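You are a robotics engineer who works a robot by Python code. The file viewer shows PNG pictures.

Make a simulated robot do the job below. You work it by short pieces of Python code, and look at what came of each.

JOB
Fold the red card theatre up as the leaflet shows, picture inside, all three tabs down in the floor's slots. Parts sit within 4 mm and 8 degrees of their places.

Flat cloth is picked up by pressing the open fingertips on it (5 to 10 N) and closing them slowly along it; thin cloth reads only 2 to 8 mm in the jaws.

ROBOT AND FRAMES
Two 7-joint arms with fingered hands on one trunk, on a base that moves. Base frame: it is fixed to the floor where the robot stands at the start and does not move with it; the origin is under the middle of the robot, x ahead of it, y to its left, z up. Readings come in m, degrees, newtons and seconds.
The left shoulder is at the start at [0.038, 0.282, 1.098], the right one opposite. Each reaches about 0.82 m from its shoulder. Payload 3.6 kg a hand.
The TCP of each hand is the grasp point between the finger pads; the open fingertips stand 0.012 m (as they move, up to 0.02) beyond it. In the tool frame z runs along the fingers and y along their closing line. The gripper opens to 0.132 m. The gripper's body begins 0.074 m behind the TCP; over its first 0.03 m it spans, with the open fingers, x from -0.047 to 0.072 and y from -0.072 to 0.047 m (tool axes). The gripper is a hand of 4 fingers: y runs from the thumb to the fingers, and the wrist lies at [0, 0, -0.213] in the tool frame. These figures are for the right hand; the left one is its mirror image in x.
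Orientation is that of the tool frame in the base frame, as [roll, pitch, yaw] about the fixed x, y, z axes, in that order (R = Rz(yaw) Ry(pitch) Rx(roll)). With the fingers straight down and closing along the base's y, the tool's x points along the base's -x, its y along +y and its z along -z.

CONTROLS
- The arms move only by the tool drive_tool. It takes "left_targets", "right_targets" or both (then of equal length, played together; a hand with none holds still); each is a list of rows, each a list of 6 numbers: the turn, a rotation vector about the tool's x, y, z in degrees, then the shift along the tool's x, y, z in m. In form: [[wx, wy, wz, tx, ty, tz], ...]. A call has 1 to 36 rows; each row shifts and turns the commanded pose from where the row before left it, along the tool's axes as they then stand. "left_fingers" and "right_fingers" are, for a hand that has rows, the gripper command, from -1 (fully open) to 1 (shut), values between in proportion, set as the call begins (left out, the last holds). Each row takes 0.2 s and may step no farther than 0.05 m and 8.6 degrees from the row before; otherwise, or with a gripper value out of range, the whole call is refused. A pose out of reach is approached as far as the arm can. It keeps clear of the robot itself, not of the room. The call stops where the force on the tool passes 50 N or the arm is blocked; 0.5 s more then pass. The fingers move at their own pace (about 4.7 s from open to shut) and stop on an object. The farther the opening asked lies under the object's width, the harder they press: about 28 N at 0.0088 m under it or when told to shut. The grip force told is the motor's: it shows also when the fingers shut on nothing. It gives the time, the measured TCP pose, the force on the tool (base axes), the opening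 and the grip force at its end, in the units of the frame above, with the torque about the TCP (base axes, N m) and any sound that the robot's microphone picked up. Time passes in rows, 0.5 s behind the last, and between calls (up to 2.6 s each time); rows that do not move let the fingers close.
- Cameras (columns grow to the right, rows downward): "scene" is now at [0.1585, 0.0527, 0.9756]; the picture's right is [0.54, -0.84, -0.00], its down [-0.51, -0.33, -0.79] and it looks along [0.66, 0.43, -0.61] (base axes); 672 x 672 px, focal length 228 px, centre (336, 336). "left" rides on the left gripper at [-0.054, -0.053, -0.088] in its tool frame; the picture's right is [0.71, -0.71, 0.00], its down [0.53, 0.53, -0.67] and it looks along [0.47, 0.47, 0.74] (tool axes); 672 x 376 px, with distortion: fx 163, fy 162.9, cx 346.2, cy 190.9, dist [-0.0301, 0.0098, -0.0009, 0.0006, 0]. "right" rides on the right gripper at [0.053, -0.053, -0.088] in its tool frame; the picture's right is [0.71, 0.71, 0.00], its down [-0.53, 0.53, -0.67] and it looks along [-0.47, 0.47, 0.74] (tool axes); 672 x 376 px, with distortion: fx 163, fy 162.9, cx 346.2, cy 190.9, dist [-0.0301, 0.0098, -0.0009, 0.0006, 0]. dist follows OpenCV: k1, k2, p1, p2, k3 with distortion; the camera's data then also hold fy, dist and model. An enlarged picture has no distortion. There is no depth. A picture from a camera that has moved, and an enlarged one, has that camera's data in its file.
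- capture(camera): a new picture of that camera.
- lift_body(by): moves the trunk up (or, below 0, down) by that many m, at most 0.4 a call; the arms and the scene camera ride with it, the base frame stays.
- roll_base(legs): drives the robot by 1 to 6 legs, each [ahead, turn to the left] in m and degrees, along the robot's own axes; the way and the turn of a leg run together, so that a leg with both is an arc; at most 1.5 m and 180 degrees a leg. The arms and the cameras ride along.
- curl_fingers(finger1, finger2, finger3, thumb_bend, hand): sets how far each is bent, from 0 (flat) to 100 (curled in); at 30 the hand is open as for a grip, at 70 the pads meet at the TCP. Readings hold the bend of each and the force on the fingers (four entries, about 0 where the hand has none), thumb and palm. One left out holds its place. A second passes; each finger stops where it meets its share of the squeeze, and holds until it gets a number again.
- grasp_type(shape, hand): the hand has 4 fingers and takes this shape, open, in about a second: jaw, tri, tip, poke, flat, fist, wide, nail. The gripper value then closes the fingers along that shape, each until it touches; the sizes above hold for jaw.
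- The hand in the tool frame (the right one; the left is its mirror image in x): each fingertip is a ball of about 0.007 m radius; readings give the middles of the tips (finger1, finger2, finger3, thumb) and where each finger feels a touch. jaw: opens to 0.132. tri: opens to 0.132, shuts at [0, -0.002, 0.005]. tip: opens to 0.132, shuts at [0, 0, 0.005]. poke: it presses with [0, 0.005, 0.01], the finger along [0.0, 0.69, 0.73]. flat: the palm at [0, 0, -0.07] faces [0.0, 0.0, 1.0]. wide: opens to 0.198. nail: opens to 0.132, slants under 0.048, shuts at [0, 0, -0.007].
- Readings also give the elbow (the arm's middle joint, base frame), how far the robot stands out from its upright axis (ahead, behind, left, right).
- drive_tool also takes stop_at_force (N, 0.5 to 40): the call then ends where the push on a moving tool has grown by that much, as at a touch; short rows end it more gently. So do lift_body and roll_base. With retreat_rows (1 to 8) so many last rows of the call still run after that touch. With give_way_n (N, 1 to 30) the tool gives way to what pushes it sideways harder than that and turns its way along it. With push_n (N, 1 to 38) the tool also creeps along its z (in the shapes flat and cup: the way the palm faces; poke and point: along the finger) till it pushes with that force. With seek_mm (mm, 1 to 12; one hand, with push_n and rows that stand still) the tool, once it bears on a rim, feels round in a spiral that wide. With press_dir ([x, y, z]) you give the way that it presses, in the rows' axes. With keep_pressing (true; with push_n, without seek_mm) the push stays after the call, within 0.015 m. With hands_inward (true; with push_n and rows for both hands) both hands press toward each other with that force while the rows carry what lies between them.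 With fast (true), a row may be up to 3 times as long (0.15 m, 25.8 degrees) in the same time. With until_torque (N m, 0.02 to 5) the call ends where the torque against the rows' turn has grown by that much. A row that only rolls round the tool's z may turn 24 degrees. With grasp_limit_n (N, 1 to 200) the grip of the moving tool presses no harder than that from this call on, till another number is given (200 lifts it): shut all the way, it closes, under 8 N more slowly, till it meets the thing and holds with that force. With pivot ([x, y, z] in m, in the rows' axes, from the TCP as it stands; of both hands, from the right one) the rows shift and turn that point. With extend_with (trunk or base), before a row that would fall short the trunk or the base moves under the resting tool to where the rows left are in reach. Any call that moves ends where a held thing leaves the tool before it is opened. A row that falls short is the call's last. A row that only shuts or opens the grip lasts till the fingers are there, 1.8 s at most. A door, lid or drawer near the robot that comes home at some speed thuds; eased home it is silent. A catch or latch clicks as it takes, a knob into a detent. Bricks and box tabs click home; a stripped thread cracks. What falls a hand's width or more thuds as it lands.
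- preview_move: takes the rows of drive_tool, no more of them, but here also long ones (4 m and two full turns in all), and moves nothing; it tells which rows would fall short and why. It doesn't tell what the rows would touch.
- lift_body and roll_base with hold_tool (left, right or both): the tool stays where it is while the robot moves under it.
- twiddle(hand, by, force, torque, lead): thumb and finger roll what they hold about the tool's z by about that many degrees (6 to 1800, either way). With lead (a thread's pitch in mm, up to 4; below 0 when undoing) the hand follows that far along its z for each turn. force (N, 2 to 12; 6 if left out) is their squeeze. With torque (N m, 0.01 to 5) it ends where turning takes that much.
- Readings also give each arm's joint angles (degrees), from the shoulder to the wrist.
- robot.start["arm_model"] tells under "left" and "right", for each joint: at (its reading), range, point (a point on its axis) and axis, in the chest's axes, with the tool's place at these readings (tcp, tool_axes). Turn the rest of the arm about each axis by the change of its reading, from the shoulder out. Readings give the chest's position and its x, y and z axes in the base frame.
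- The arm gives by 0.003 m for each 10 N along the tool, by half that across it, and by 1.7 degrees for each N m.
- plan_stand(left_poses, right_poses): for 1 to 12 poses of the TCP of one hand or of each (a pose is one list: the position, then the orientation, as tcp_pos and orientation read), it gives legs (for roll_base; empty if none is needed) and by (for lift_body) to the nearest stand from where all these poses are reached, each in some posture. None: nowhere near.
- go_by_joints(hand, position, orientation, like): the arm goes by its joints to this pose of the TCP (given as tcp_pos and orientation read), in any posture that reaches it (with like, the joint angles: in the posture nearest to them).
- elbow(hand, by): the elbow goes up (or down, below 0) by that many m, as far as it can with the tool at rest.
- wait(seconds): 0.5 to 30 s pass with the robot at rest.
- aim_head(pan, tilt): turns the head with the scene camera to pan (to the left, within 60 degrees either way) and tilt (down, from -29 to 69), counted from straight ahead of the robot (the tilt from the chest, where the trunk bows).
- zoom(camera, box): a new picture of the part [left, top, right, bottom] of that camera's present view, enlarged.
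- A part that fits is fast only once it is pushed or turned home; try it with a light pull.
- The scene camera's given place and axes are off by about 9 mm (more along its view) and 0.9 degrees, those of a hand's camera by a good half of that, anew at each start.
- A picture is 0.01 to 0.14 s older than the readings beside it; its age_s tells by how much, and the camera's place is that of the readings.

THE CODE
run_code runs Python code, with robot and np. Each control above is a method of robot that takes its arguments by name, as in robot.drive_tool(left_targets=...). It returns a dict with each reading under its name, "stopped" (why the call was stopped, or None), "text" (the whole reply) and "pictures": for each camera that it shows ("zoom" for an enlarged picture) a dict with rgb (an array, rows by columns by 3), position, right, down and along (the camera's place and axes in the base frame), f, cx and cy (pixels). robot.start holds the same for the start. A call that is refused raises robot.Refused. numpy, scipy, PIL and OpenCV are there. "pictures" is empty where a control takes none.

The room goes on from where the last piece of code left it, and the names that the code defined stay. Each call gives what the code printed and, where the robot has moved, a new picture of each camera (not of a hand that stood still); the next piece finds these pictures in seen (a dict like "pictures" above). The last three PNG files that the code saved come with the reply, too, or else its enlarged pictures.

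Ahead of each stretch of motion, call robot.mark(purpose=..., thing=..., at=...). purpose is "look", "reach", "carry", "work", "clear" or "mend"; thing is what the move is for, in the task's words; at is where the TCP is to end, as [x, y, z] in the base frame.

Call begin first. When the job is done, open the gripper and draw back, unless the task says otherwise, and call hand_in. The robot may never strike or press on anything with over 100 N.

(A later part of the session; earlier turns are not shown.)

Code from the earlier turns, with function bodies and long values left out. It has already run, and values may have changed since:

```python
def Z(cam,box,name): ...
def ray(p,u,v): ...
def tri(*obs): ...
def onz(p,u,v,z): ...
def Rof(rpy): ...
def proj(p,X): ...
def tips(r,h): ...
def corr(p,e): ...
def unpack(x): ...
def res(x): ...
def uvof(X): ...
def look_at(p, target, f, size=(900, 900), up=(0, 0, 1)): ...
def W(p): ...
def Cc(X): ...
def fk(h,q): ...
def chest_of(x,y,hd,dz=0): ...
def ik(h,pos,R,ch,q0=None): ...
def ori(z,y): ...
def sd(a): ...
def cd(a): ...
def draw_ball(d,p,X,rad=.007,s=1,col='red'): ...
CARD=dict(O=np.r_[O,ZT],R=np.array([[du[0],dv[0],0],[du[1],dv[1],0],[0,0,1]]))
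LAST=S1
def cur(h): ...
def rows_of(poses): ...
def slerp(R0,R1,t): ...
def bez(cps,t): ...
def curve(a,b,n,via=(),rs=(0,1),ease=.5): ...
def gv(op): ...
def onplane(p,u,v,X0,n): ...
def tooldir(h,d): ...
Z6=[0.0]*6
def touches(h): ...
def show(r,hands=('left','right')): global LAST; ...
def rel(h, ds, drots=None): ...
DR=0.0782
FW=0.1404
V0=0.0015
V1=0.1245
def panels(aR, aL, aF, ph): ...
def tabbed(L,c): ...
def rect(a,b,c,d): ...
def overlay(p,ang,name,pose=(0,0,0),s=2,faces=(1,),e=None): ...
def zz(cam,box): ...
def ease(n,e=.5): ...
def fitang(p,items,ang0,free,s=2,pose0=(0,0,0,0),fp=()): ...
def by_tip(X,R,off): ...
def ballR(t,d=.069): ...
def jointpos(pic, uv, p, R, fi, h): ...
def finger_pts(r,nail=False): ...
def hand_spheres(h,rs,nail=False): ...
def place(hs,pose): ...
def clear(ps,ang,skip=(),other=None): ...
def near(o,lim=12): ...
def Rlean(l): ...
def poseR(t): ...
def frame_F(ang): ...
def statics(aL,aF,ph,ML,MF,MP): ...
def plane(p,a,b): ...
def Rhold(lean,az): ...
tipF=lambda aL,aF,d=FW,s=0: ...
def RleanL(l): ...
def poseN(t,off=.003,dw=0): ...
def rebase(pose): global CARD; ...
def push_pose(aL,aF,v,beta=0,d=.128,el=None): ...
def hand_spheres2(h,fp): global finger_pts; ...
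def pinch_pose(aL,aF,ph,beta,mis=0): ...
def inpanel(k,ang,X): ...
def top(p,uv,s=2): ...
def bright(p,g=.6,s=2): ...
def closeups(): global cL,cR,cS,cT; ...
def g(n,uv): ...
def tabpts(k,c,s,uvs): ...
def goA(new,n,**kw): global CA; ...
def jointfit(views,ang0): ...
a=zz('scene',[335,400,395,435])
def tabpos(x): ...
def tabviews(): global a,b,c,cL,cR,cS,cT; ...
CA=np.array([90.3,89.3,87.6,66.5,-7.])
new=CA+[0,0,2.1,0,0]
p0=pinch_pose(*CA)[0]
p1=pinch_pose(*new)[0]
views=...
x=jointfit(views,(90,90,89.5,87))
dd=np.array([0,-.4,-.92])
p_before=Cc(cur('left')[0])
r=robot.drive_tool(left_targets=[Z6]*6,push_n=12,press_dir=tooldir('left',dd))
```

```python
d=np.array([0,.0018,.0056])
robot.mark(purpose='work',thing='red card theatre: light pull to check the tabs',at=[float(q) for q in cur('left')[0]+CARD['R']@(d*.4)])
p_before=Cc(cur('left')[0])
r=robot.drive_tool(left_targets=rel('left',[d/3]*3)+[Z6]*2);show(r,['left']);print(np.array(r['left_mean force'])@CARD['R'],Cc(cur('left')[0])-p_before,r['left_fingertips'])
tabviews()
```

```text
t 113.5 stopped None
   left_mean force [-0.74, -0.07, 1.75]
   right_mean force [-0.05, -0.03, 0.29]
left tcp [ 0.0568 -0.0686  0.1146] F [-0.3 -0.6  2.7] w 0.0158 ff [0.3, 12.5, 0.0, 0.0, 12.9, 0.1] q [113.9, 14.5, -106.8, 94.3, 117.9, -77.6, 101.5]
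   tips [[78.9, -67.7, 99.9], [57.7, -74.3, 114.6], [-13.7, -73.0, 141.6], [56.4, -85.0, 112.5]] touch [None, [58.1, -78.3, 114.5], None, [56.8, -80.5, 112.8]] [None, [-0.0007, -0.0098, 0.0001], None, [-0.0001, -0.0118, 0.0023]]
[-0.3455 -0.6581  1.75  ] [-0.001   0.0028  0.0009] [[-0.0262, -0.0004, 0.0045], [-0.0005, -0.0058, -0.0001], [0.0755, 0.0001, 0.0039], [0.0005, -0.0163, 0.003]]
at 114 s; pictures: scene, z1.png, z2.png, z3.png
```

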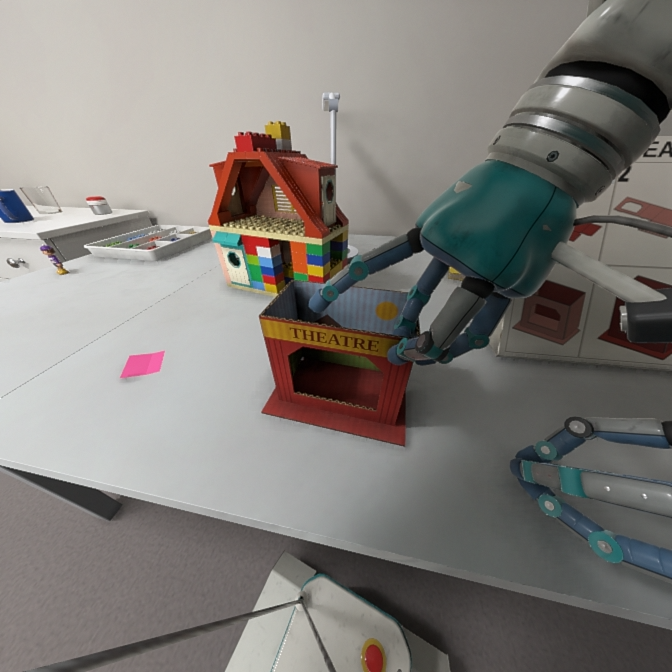

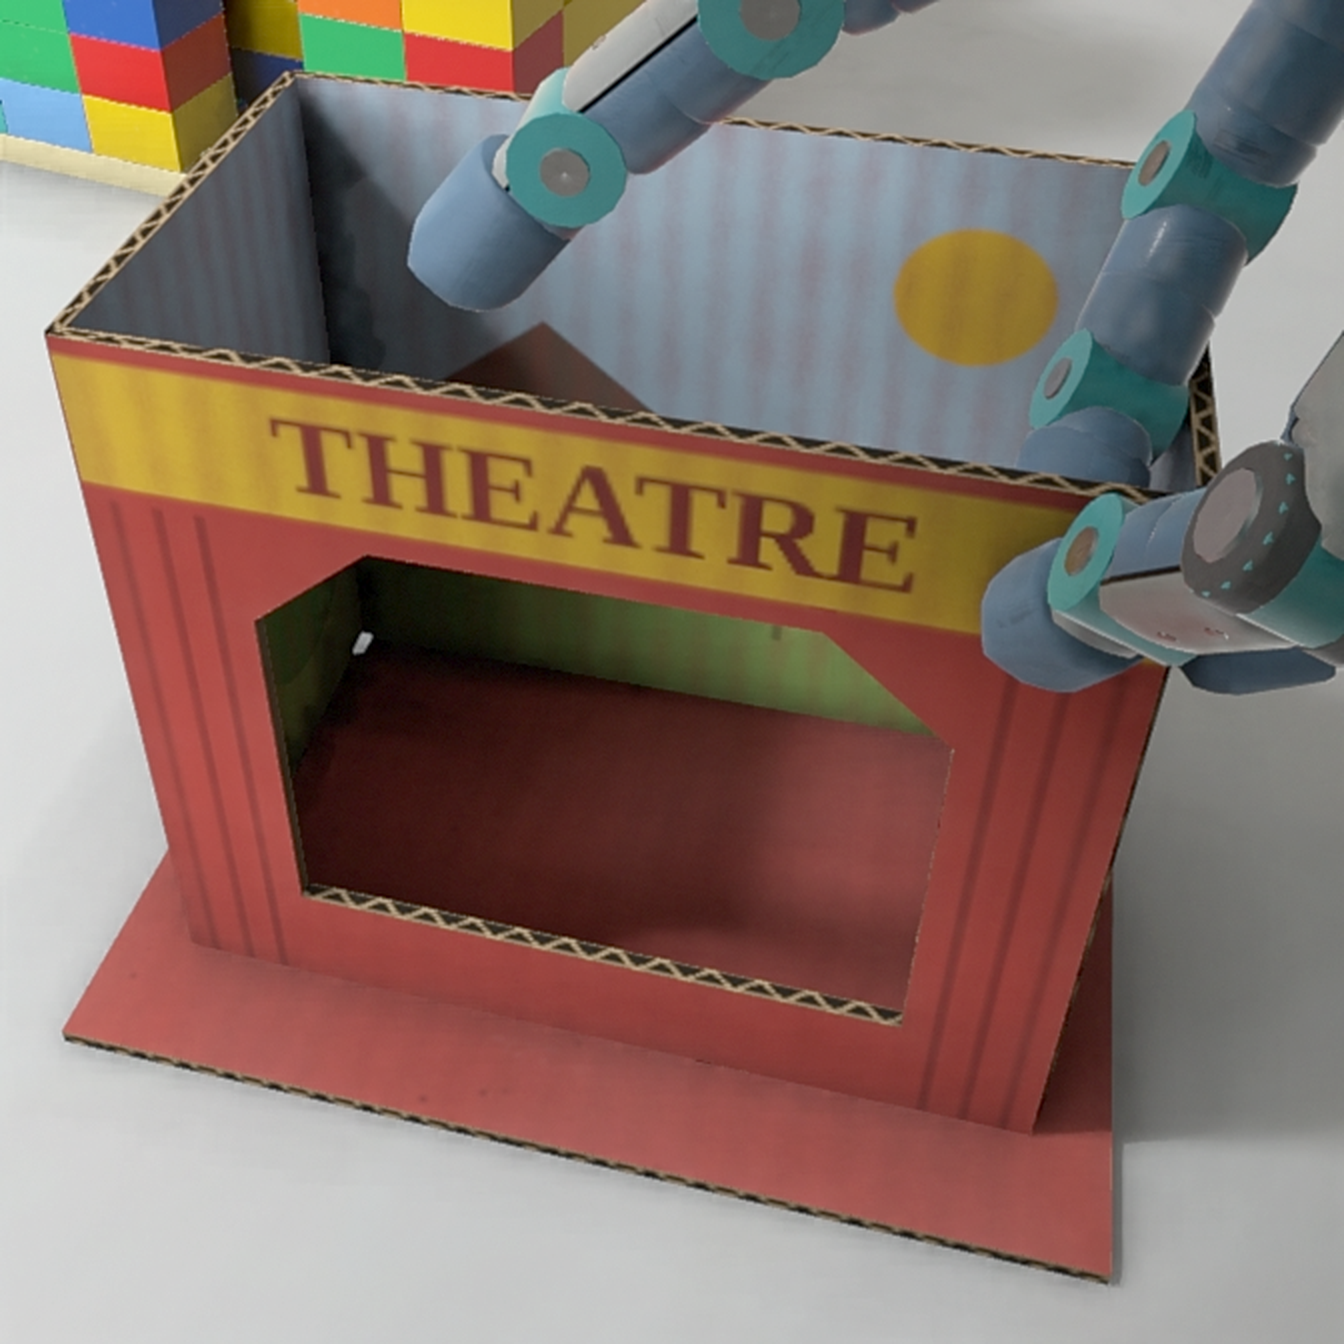

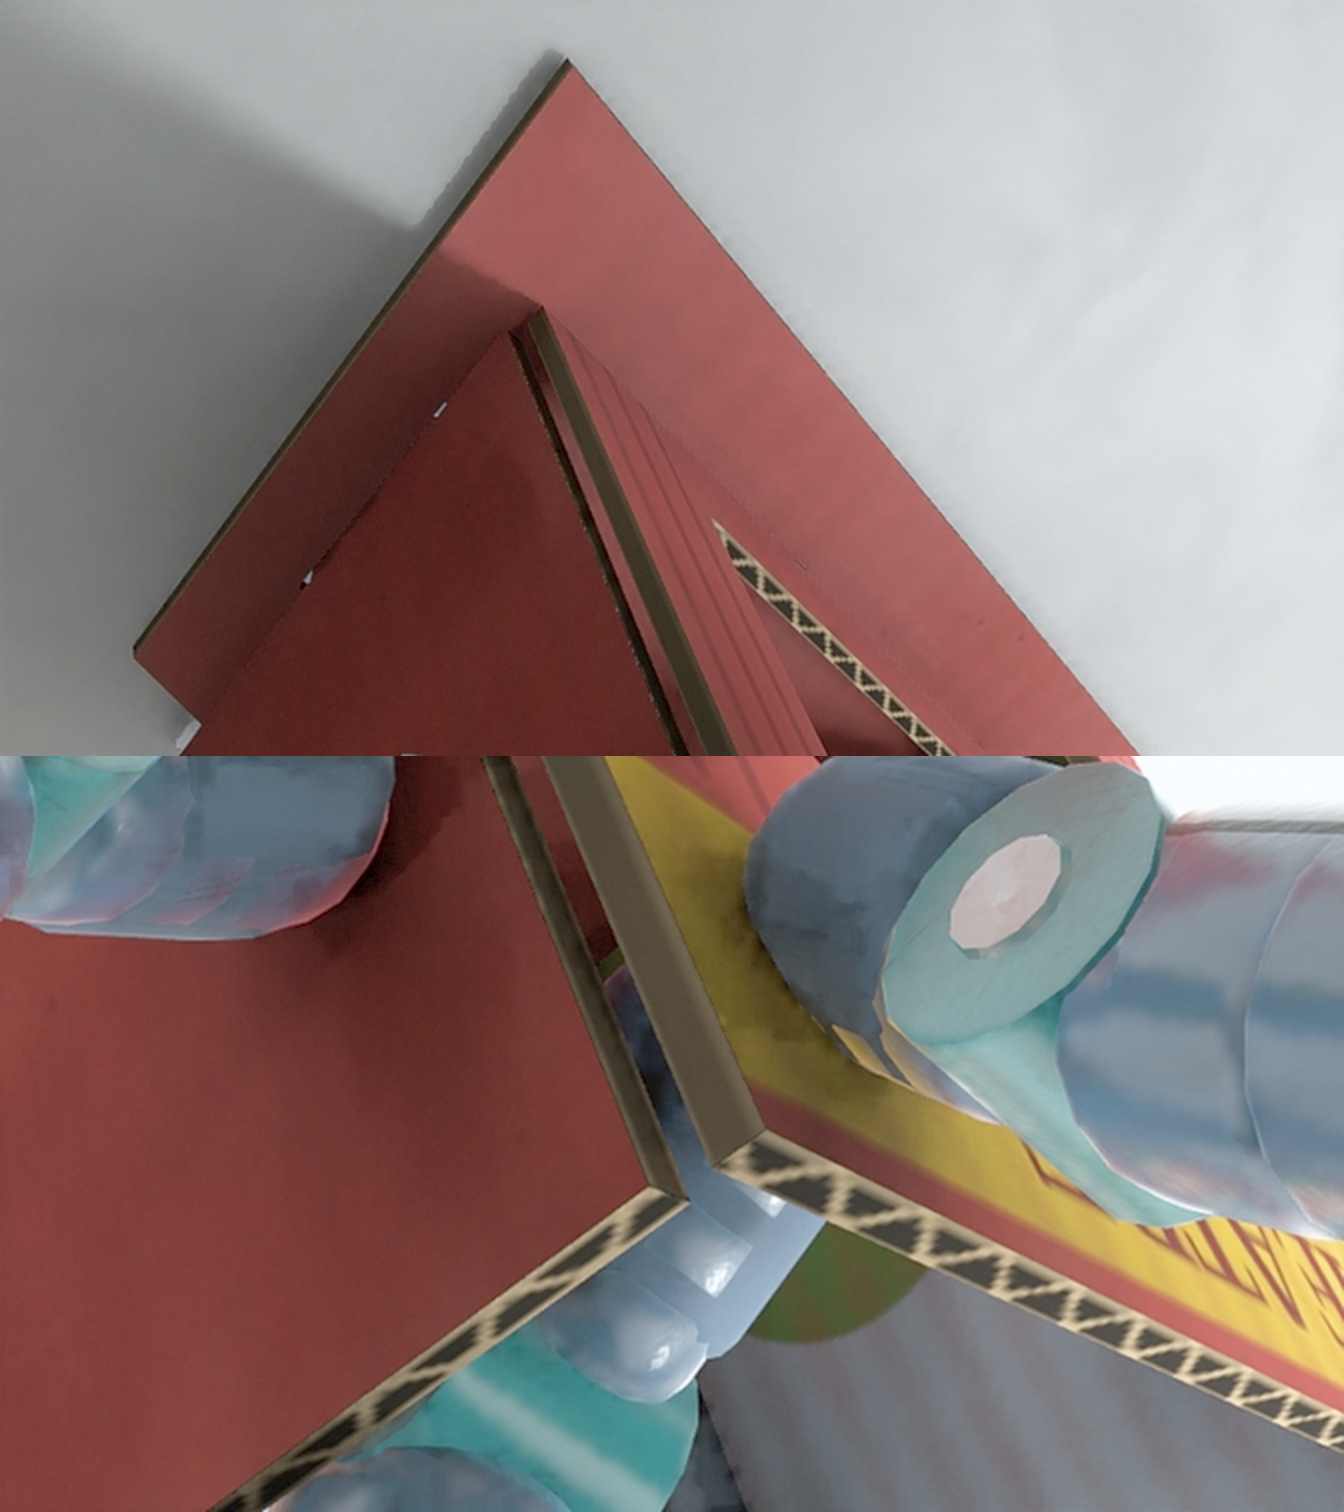

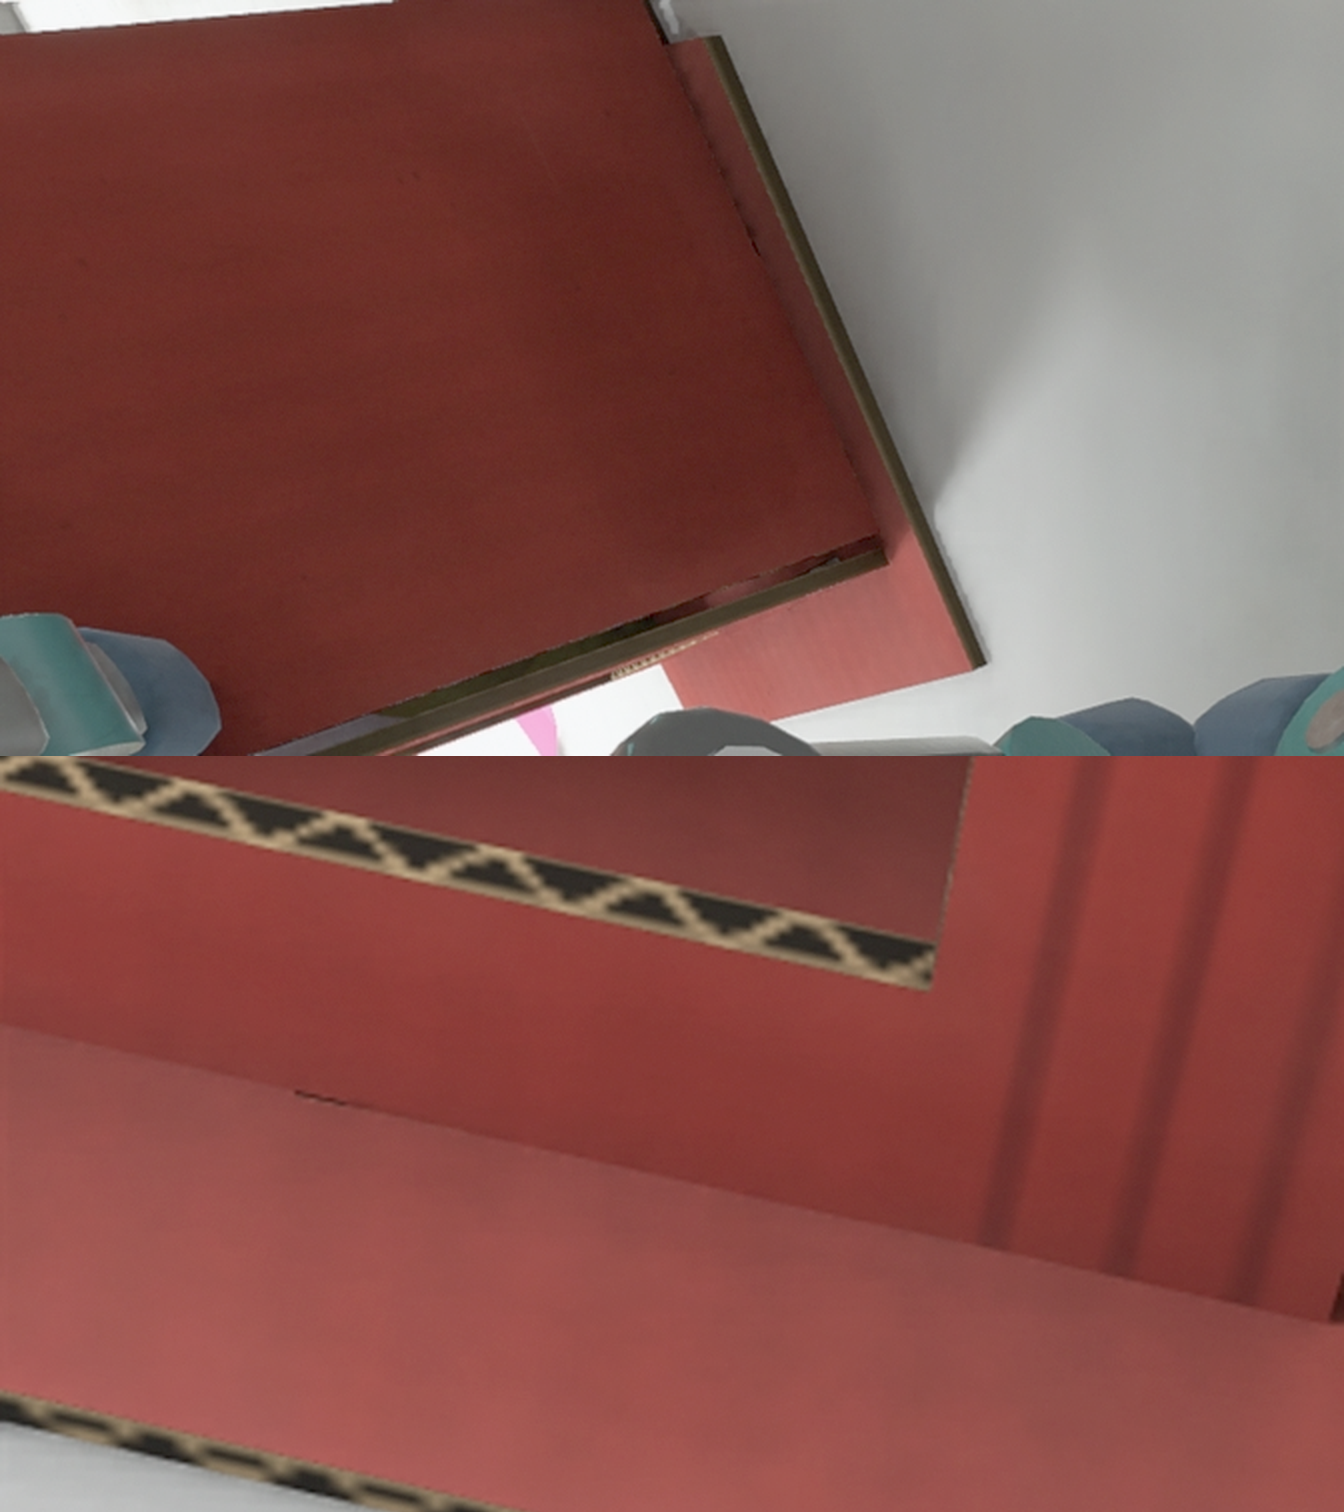

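```python
d=np.array([0,0,.003])
robot.mark(purpose='work',thing='red card theatre: light pull to check the tabs',at=[float(q) for q in cur('left')[0]+CARD['R']@(d*.7)])
p_before=Cc(cur('left')[0])
r=robot.drive_tool(left_targets=rel('left',[d/2]*2)+[Z6]*2);show(r,['left']);print(np.array(r['left_mean force'])@CARD['R'],Cc(cur('left')[0])-p_before,r['left_fingertips'])
tabviews()
```

```text
t 114.4 stopped None
   left_mean force [0.0, -0.42, -0.41]
   right_mean force [-0.25, -0.27, -0.03]
left tcp [ 0.0572 -0.0691  0.1175] F [-0.2  0.5 -0.1] w 0.0158 ff [0.4, 12.3, 0.0, 0.1, 12.1, 0.1] q [114.1, 14.8, -106.7, 94.5, 117.9, -77.8, 101.5]
   tips [[79.3, -68.2, 102.8], [58.1, -74.8, 117.5], [-13.3, -73.5, 144.5], [56.7, -85.5, 115.4]] touch [[72.4, -68.6, 102.1], [57.4, -78.2, 117.6], None, [57.8, -81.6, 114.8]] [[-0.0201, -0.0002, 0.0079], [0.0004, -0.0091, 0.0003], None, [-0.0009, -0.0124, 0.0029]]
[ 0.3518 -0.2294 -0.41  ] [ 0.0004 -0.0005  0.0029] [[-0.0262, -0.0004, 0.0045], [-0.0005, -0.0058, -0.0001], [0.0755, 0.0001, 0.0039], [0.0005, -0.0163, 0.003]]
at 114 s; pictures: scene, z1.png, z2.png, z3.png
```

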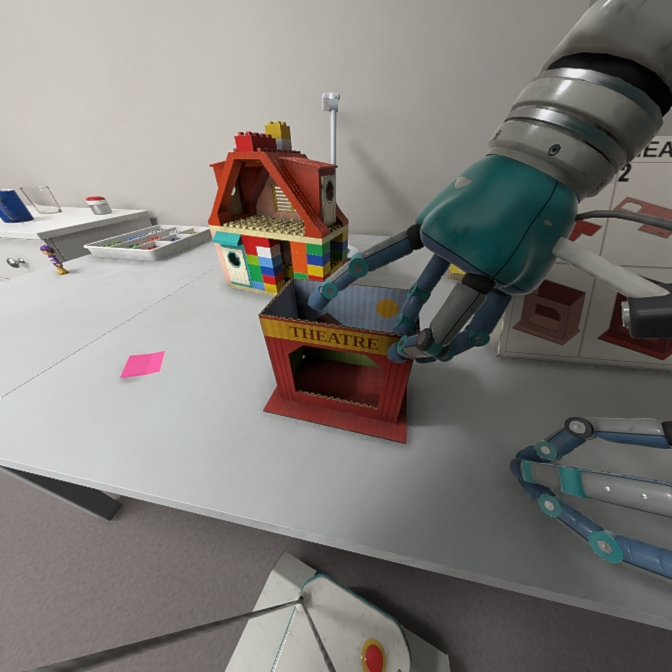

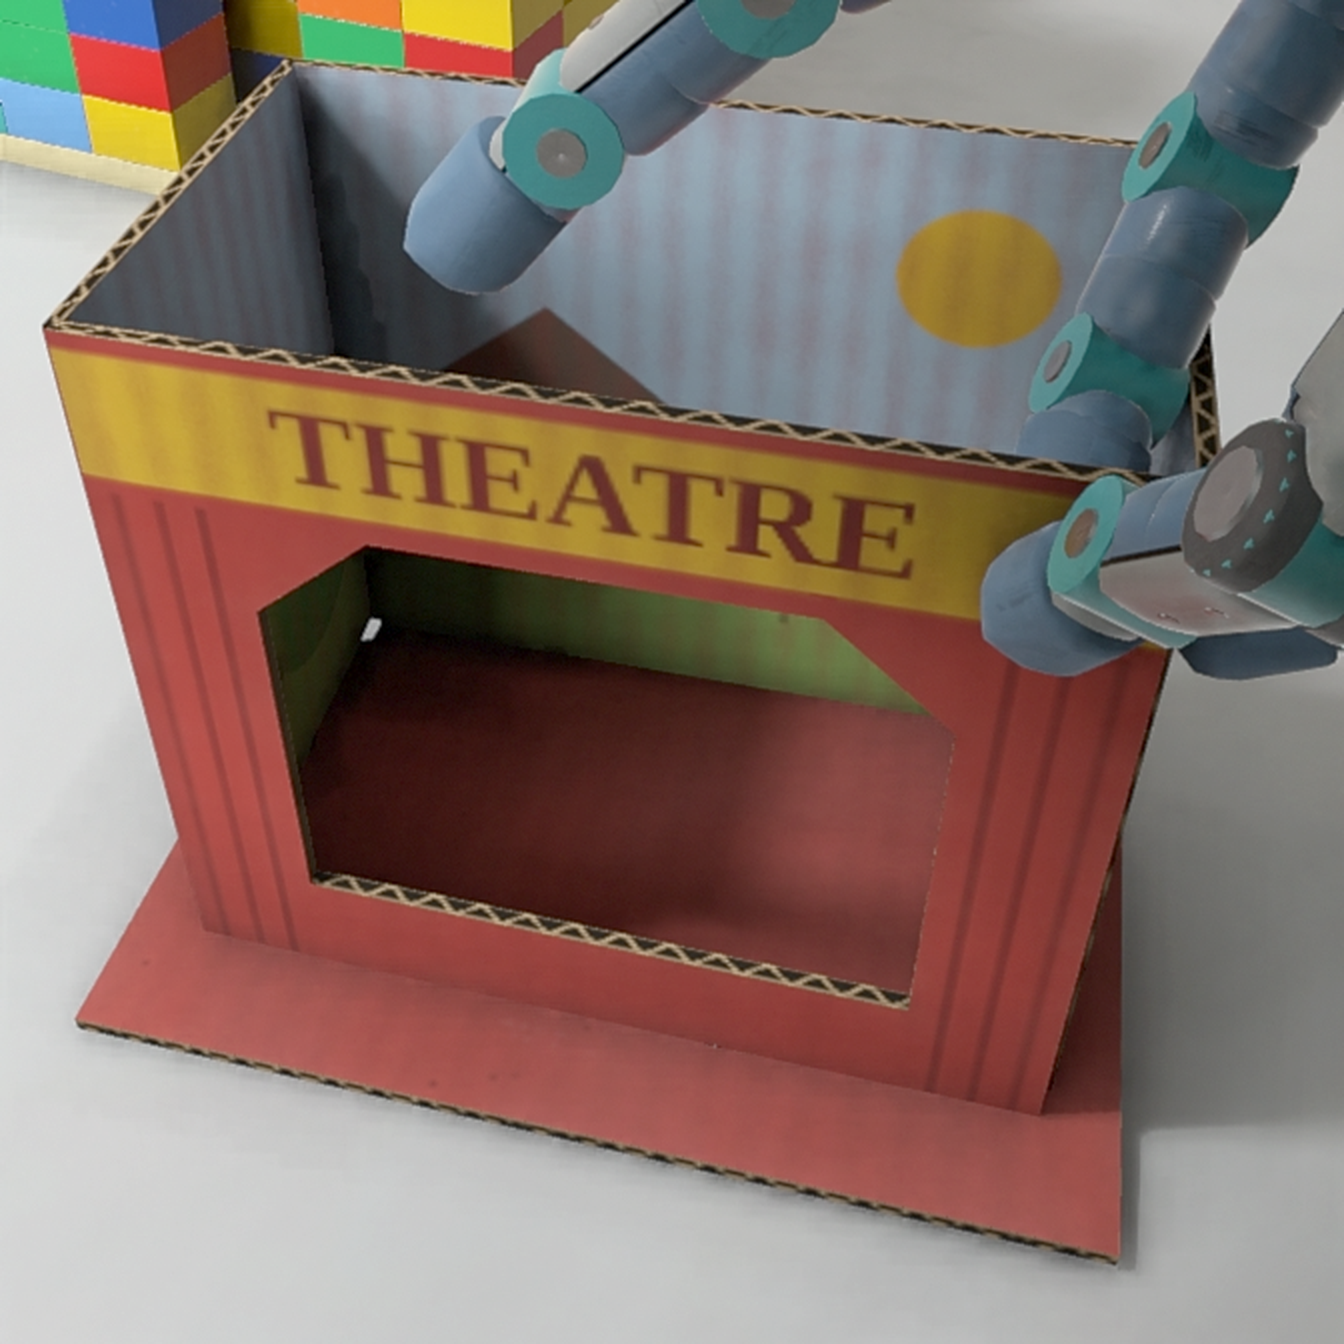

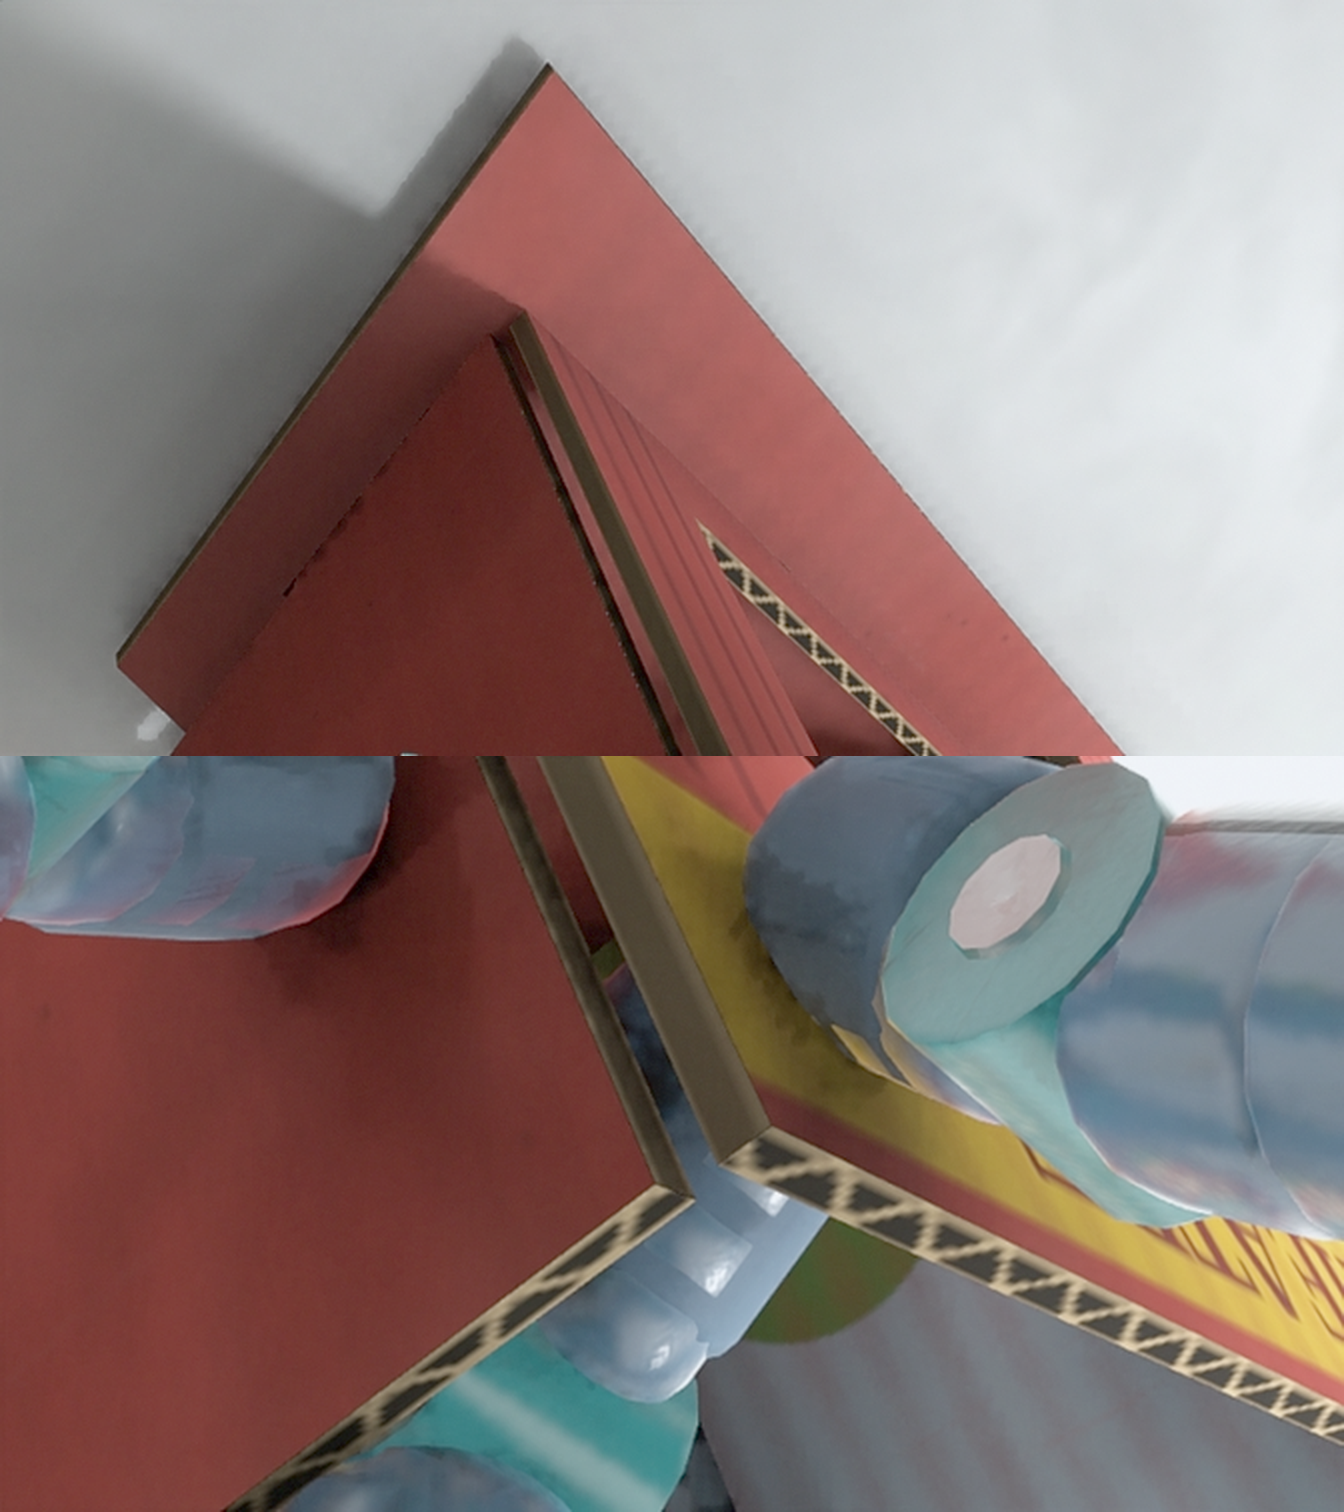

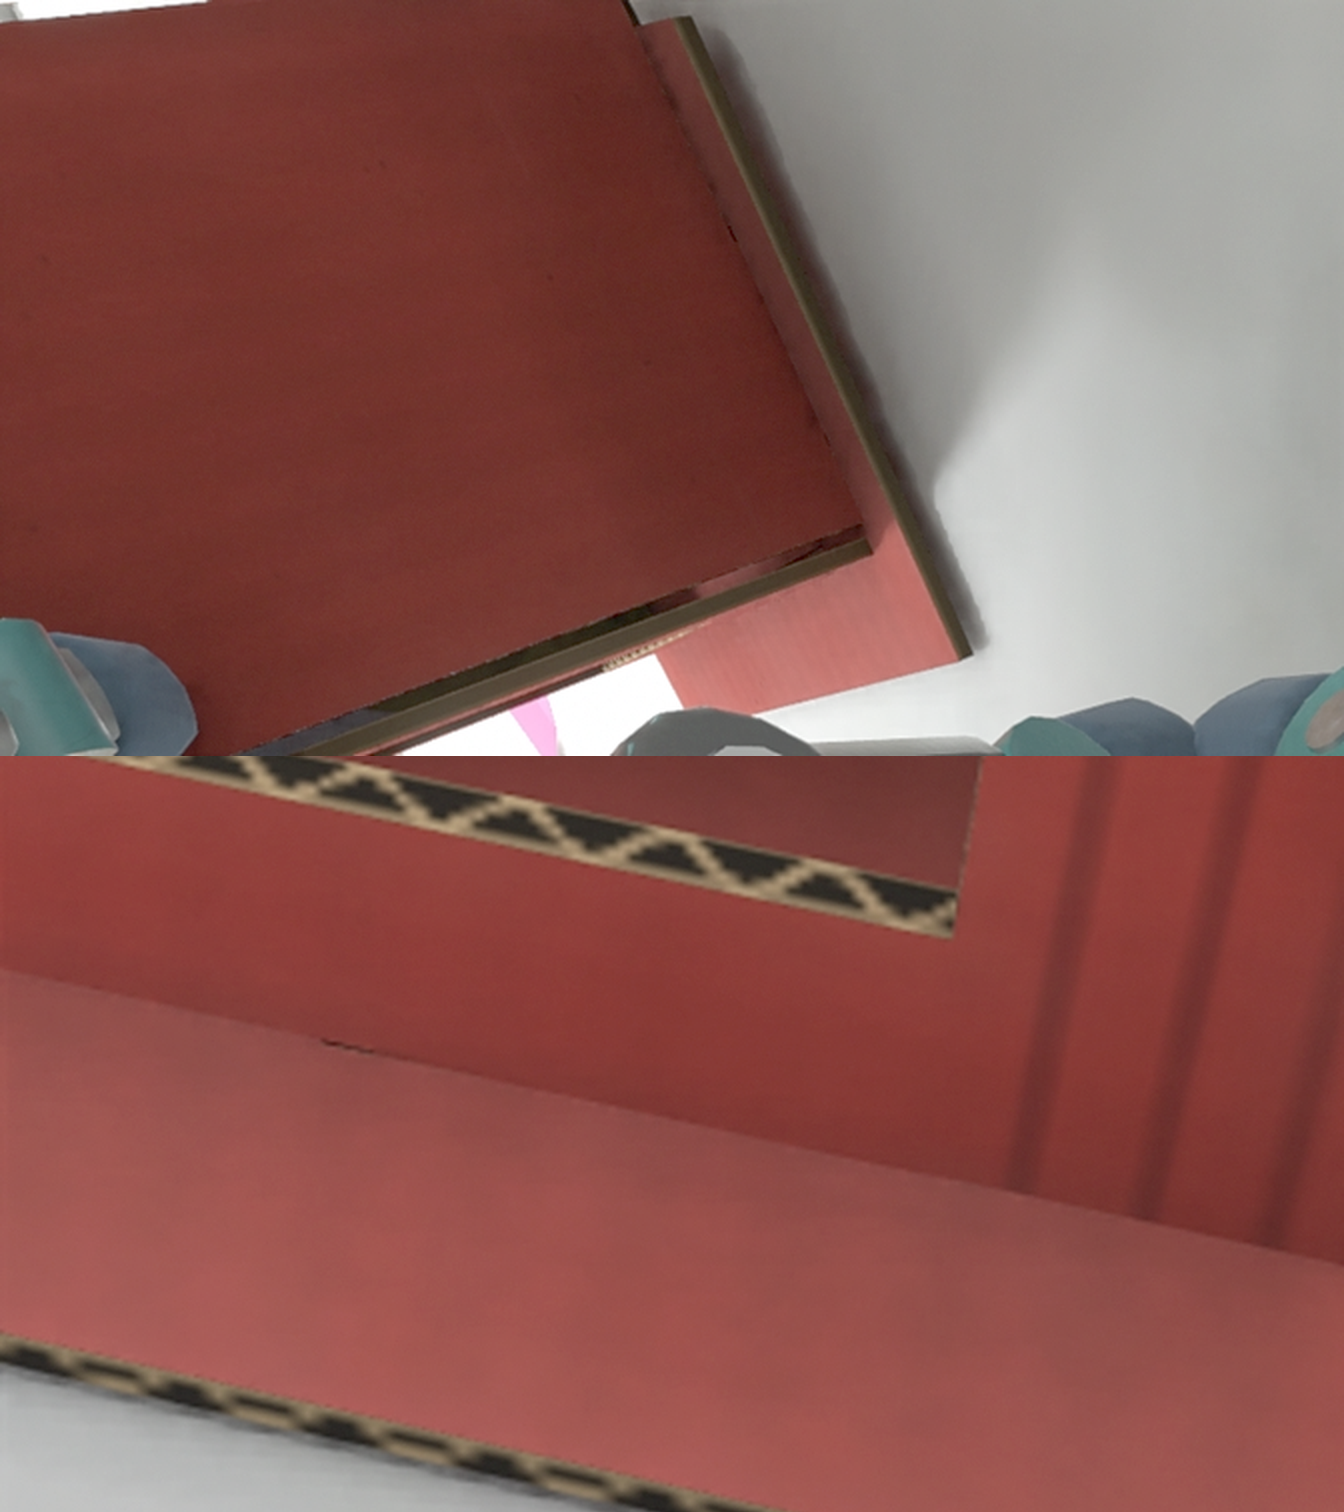

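```python
ANG=(89.5,90.4,88.9,90)
pL,RL_=cur('left');pL=pL+CARD['R']@np.array([0,0,-.0028])
print((CARD['R'].T@RL_).round(3))
for rs in ([.0262,-.0058,.0755,.0163],[.04,-.001,.0755,.028],[.04,.004,.0755,.028],[.045,.018,.0755,.032]):
    hs=hand_spheres('left',rs)
    X,lab=place(hs,(pL,RL_))
    for f in ('f1','f2','f3','f4'):
        m=[l.startswith(f) for l in lab]
        print(rs,f,near(clear((X[m],[l for l in lab if l.startswith(f)]),ANG),15))
hs=hand_spheres('left',[.04,-.001,.0755,.028])
for d in ((0,0,.005),(0,0,.01),(0,0,.02),(0,0,.03),(0,0,.05)):
    print(d,near(clear(place(hs,(pL+CARD['R']@np.array(d),RL_)),ANG),25))
print(LAST['left_joint angles'],Cc(LAST['left_elbow']) if 'left_elbow' in LAST else [k for k in LAST])
print([ (j['at'],j['range']) for j in robot.start['arm_model']['left']['joints']] if 'joints' in robot.start['arm_model']['left'] else robot.start['arm_model']['left'].keys())
```

```text
[[-0.912 -0.074 -0.402]
 [-0.057  0.997 -0.053]
 [ 0.405 -0.026 -0.914]]
[0.0262, -0.0058, 0.0755, 0.0163] f1 {'R': (0, 'f1_2_1.0'), 'F': (8, 'f1_2_1.0')}
[0.0262, -0.0058, 0.0755, 0.0163] f2 {'R': (0, 'f2_1_0.6'), 'F': (-2, 'f2_2_1.0')}
[0.0262, -0.0058, 0.0755, 0.0163] f3 {'F': (9, 'f3_2_1.0')}
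[0.0262, -0.0058, 0.0755, 0.0163] f4 {'R': (8, 'f4_2_1.0'), 'F': (-4, 'f4_2_1.0')}
[0.04, -0.001, 0.0755, 0.028] f1 {'R': (13, 'f1_2_1.0')}
[0.04, -0.001, 0.0755, 0.028] f2 {'R': (0, 'f2_1_0.6'), 'F': (3, 'f2_2_1.0')}
[0.04, -0.001, 0.0755, 0.028] f3 {'F': (9, 'f3_2_1.0')}
[0.04, -0.001, 0.0755, 0.028] f4 {'F': (7, 'f4_2_1.0')}
[0.04, 0.004, 0.0755, 0.028] f1 {'R': (13, 'f1_2_1.0')}
[0.04, 0.004, 0.0755, 0.028] f2 {'R': (0, 'f2_1_0.6'), 'F': (8, 'f2_2_1.0')}
[0.04, 0.004, 0.0755, 0.028] f3 {'F': (9, 'f3_2_1.0')}
[0.04, 0.004, 0.0755, 0.028] f4 {'F': (7, 'f4_2_1.0')}
[0.045, 0.018, 0.0755, 0.032] f1 {}
[0.045, 0.018, 0.0755, 0.032] f2 {'R': (1, 'f2_1_0.6')}
[0.045, 0.018, 0.0755, 0.032] f3 {'F': (9, 'f3_2_1.0')}
[0.045, 0.018, 0.0755, 0.032] f4 {'F': (11, 'f4_2_1.0')}
(0, 0, 0.005) {'R': (2, 'f2_1_0.8'), 'F': (3, 'f2_2_1.0'), 'B': (24, 'f2_0_1.0')}
(0, 0, 0.01) {'R': (4, 'f2_1_1.0'), 'F': (3, 'f2_2_1.0')}
(0, 0, 0.02) {'R': (8, 'f2_2_1.0'), 'F': (4, 'f2_2_1.0')}
(0, 0, 0.03) {'R': (13, 'f1_2_1.0'), 'F': (10, 'f2_2_1.0')}
(0, 0, 0.05) {'R': (19, 'f1_2_1.0'), 'F': (23, 'f1_2_1.0')}
[114.1, 14.8, -106.7, 94.5, 117.9, -77.8, 101.5] [-0.1021 -0.044   0.4732]
dict_keys(['at', 'range', 'point', 'axis', 'slides', 'tcp', 'tool_axes'])
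at 114 s; pictures: none, as the robot has not moved
```

```python
d=np.array([0,.0004,-.0027])
robot.mark(purpose='carry',thing='red card theatre: set down on the table',at=[float(q) for q in cur('left')[0]+CARD['R']@d])
r=robot.drive_tool(left_targets=rel('left',[d/2]*2));show(r,['left'])
robot.mark(purpose='clear',thing='red card theatre',at=[float(q) for q in cur('left')[0]+CARD['R']@np.array([-.004,0,.05])])
r=robot.curl_fingers(hand='left',finger1=47,finger2=69,thumb_bend=54);show(r,['left']);print(r['left_fingertips'],r['left_bend'])
tabviews()
```

```text
t 115.3 stopped None
left tcp [ 0.0573 -0.0681  0.1154] F [-0.4 -0.2  0.5] w 0.0158 ff [0.3, 12.3, 0.0, 0.0, 12.2, 0.0] q [113.9, 14.5, -106.7, 94.1, 117.8, -77.7, 101.4]
   tips [[79.4, -67.2, 100.7], [58.2, -73.8, 115.4], [-13.2, -72.5, 142.4], [56.8, -84.5, 113.3]] touch [None, [57.5, -78.0, 115.5], None, [56.9, -79.8, 113.2]] [None, [0.0004, -0.0099, 0.0003], None, [0.0001, -0.0116, 0.0028]]
t 116.4 stopped None
   left_mean force [0.24, -0.23, 0.47]
   right_mean force [-0.17, 0.09, -0.14]
left tcp [ 0.0582 -0.0681  0.1155] F [-0.6  0.4  1.5] w 0.0404 ff [0.0, 0.2, 0.0, 0.1, 0.0, 0.0] q [113.9, 14.6, -106.8, 94.4, 117.7, -77.6, 101.5]
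   tips [[97.4, -66.0, 92.6], [54.8, -60.6, 109.8], [-12.3, -72.5, 142.4], [58.5, -101.4, 112.1]] touch [None, None, None, None] None
[[-0.0451, -0.0002, 0.0051], [0.0004, 0.0079, 0.0062], [0.0755, 0.0001, 0.0039], [0.0003, -0.0331, 0.0048]] [47.0, 69.0, 27.0, 54.0]
at 116 s; pictures: scene, left, z1.png, z2.png, z3.png
```

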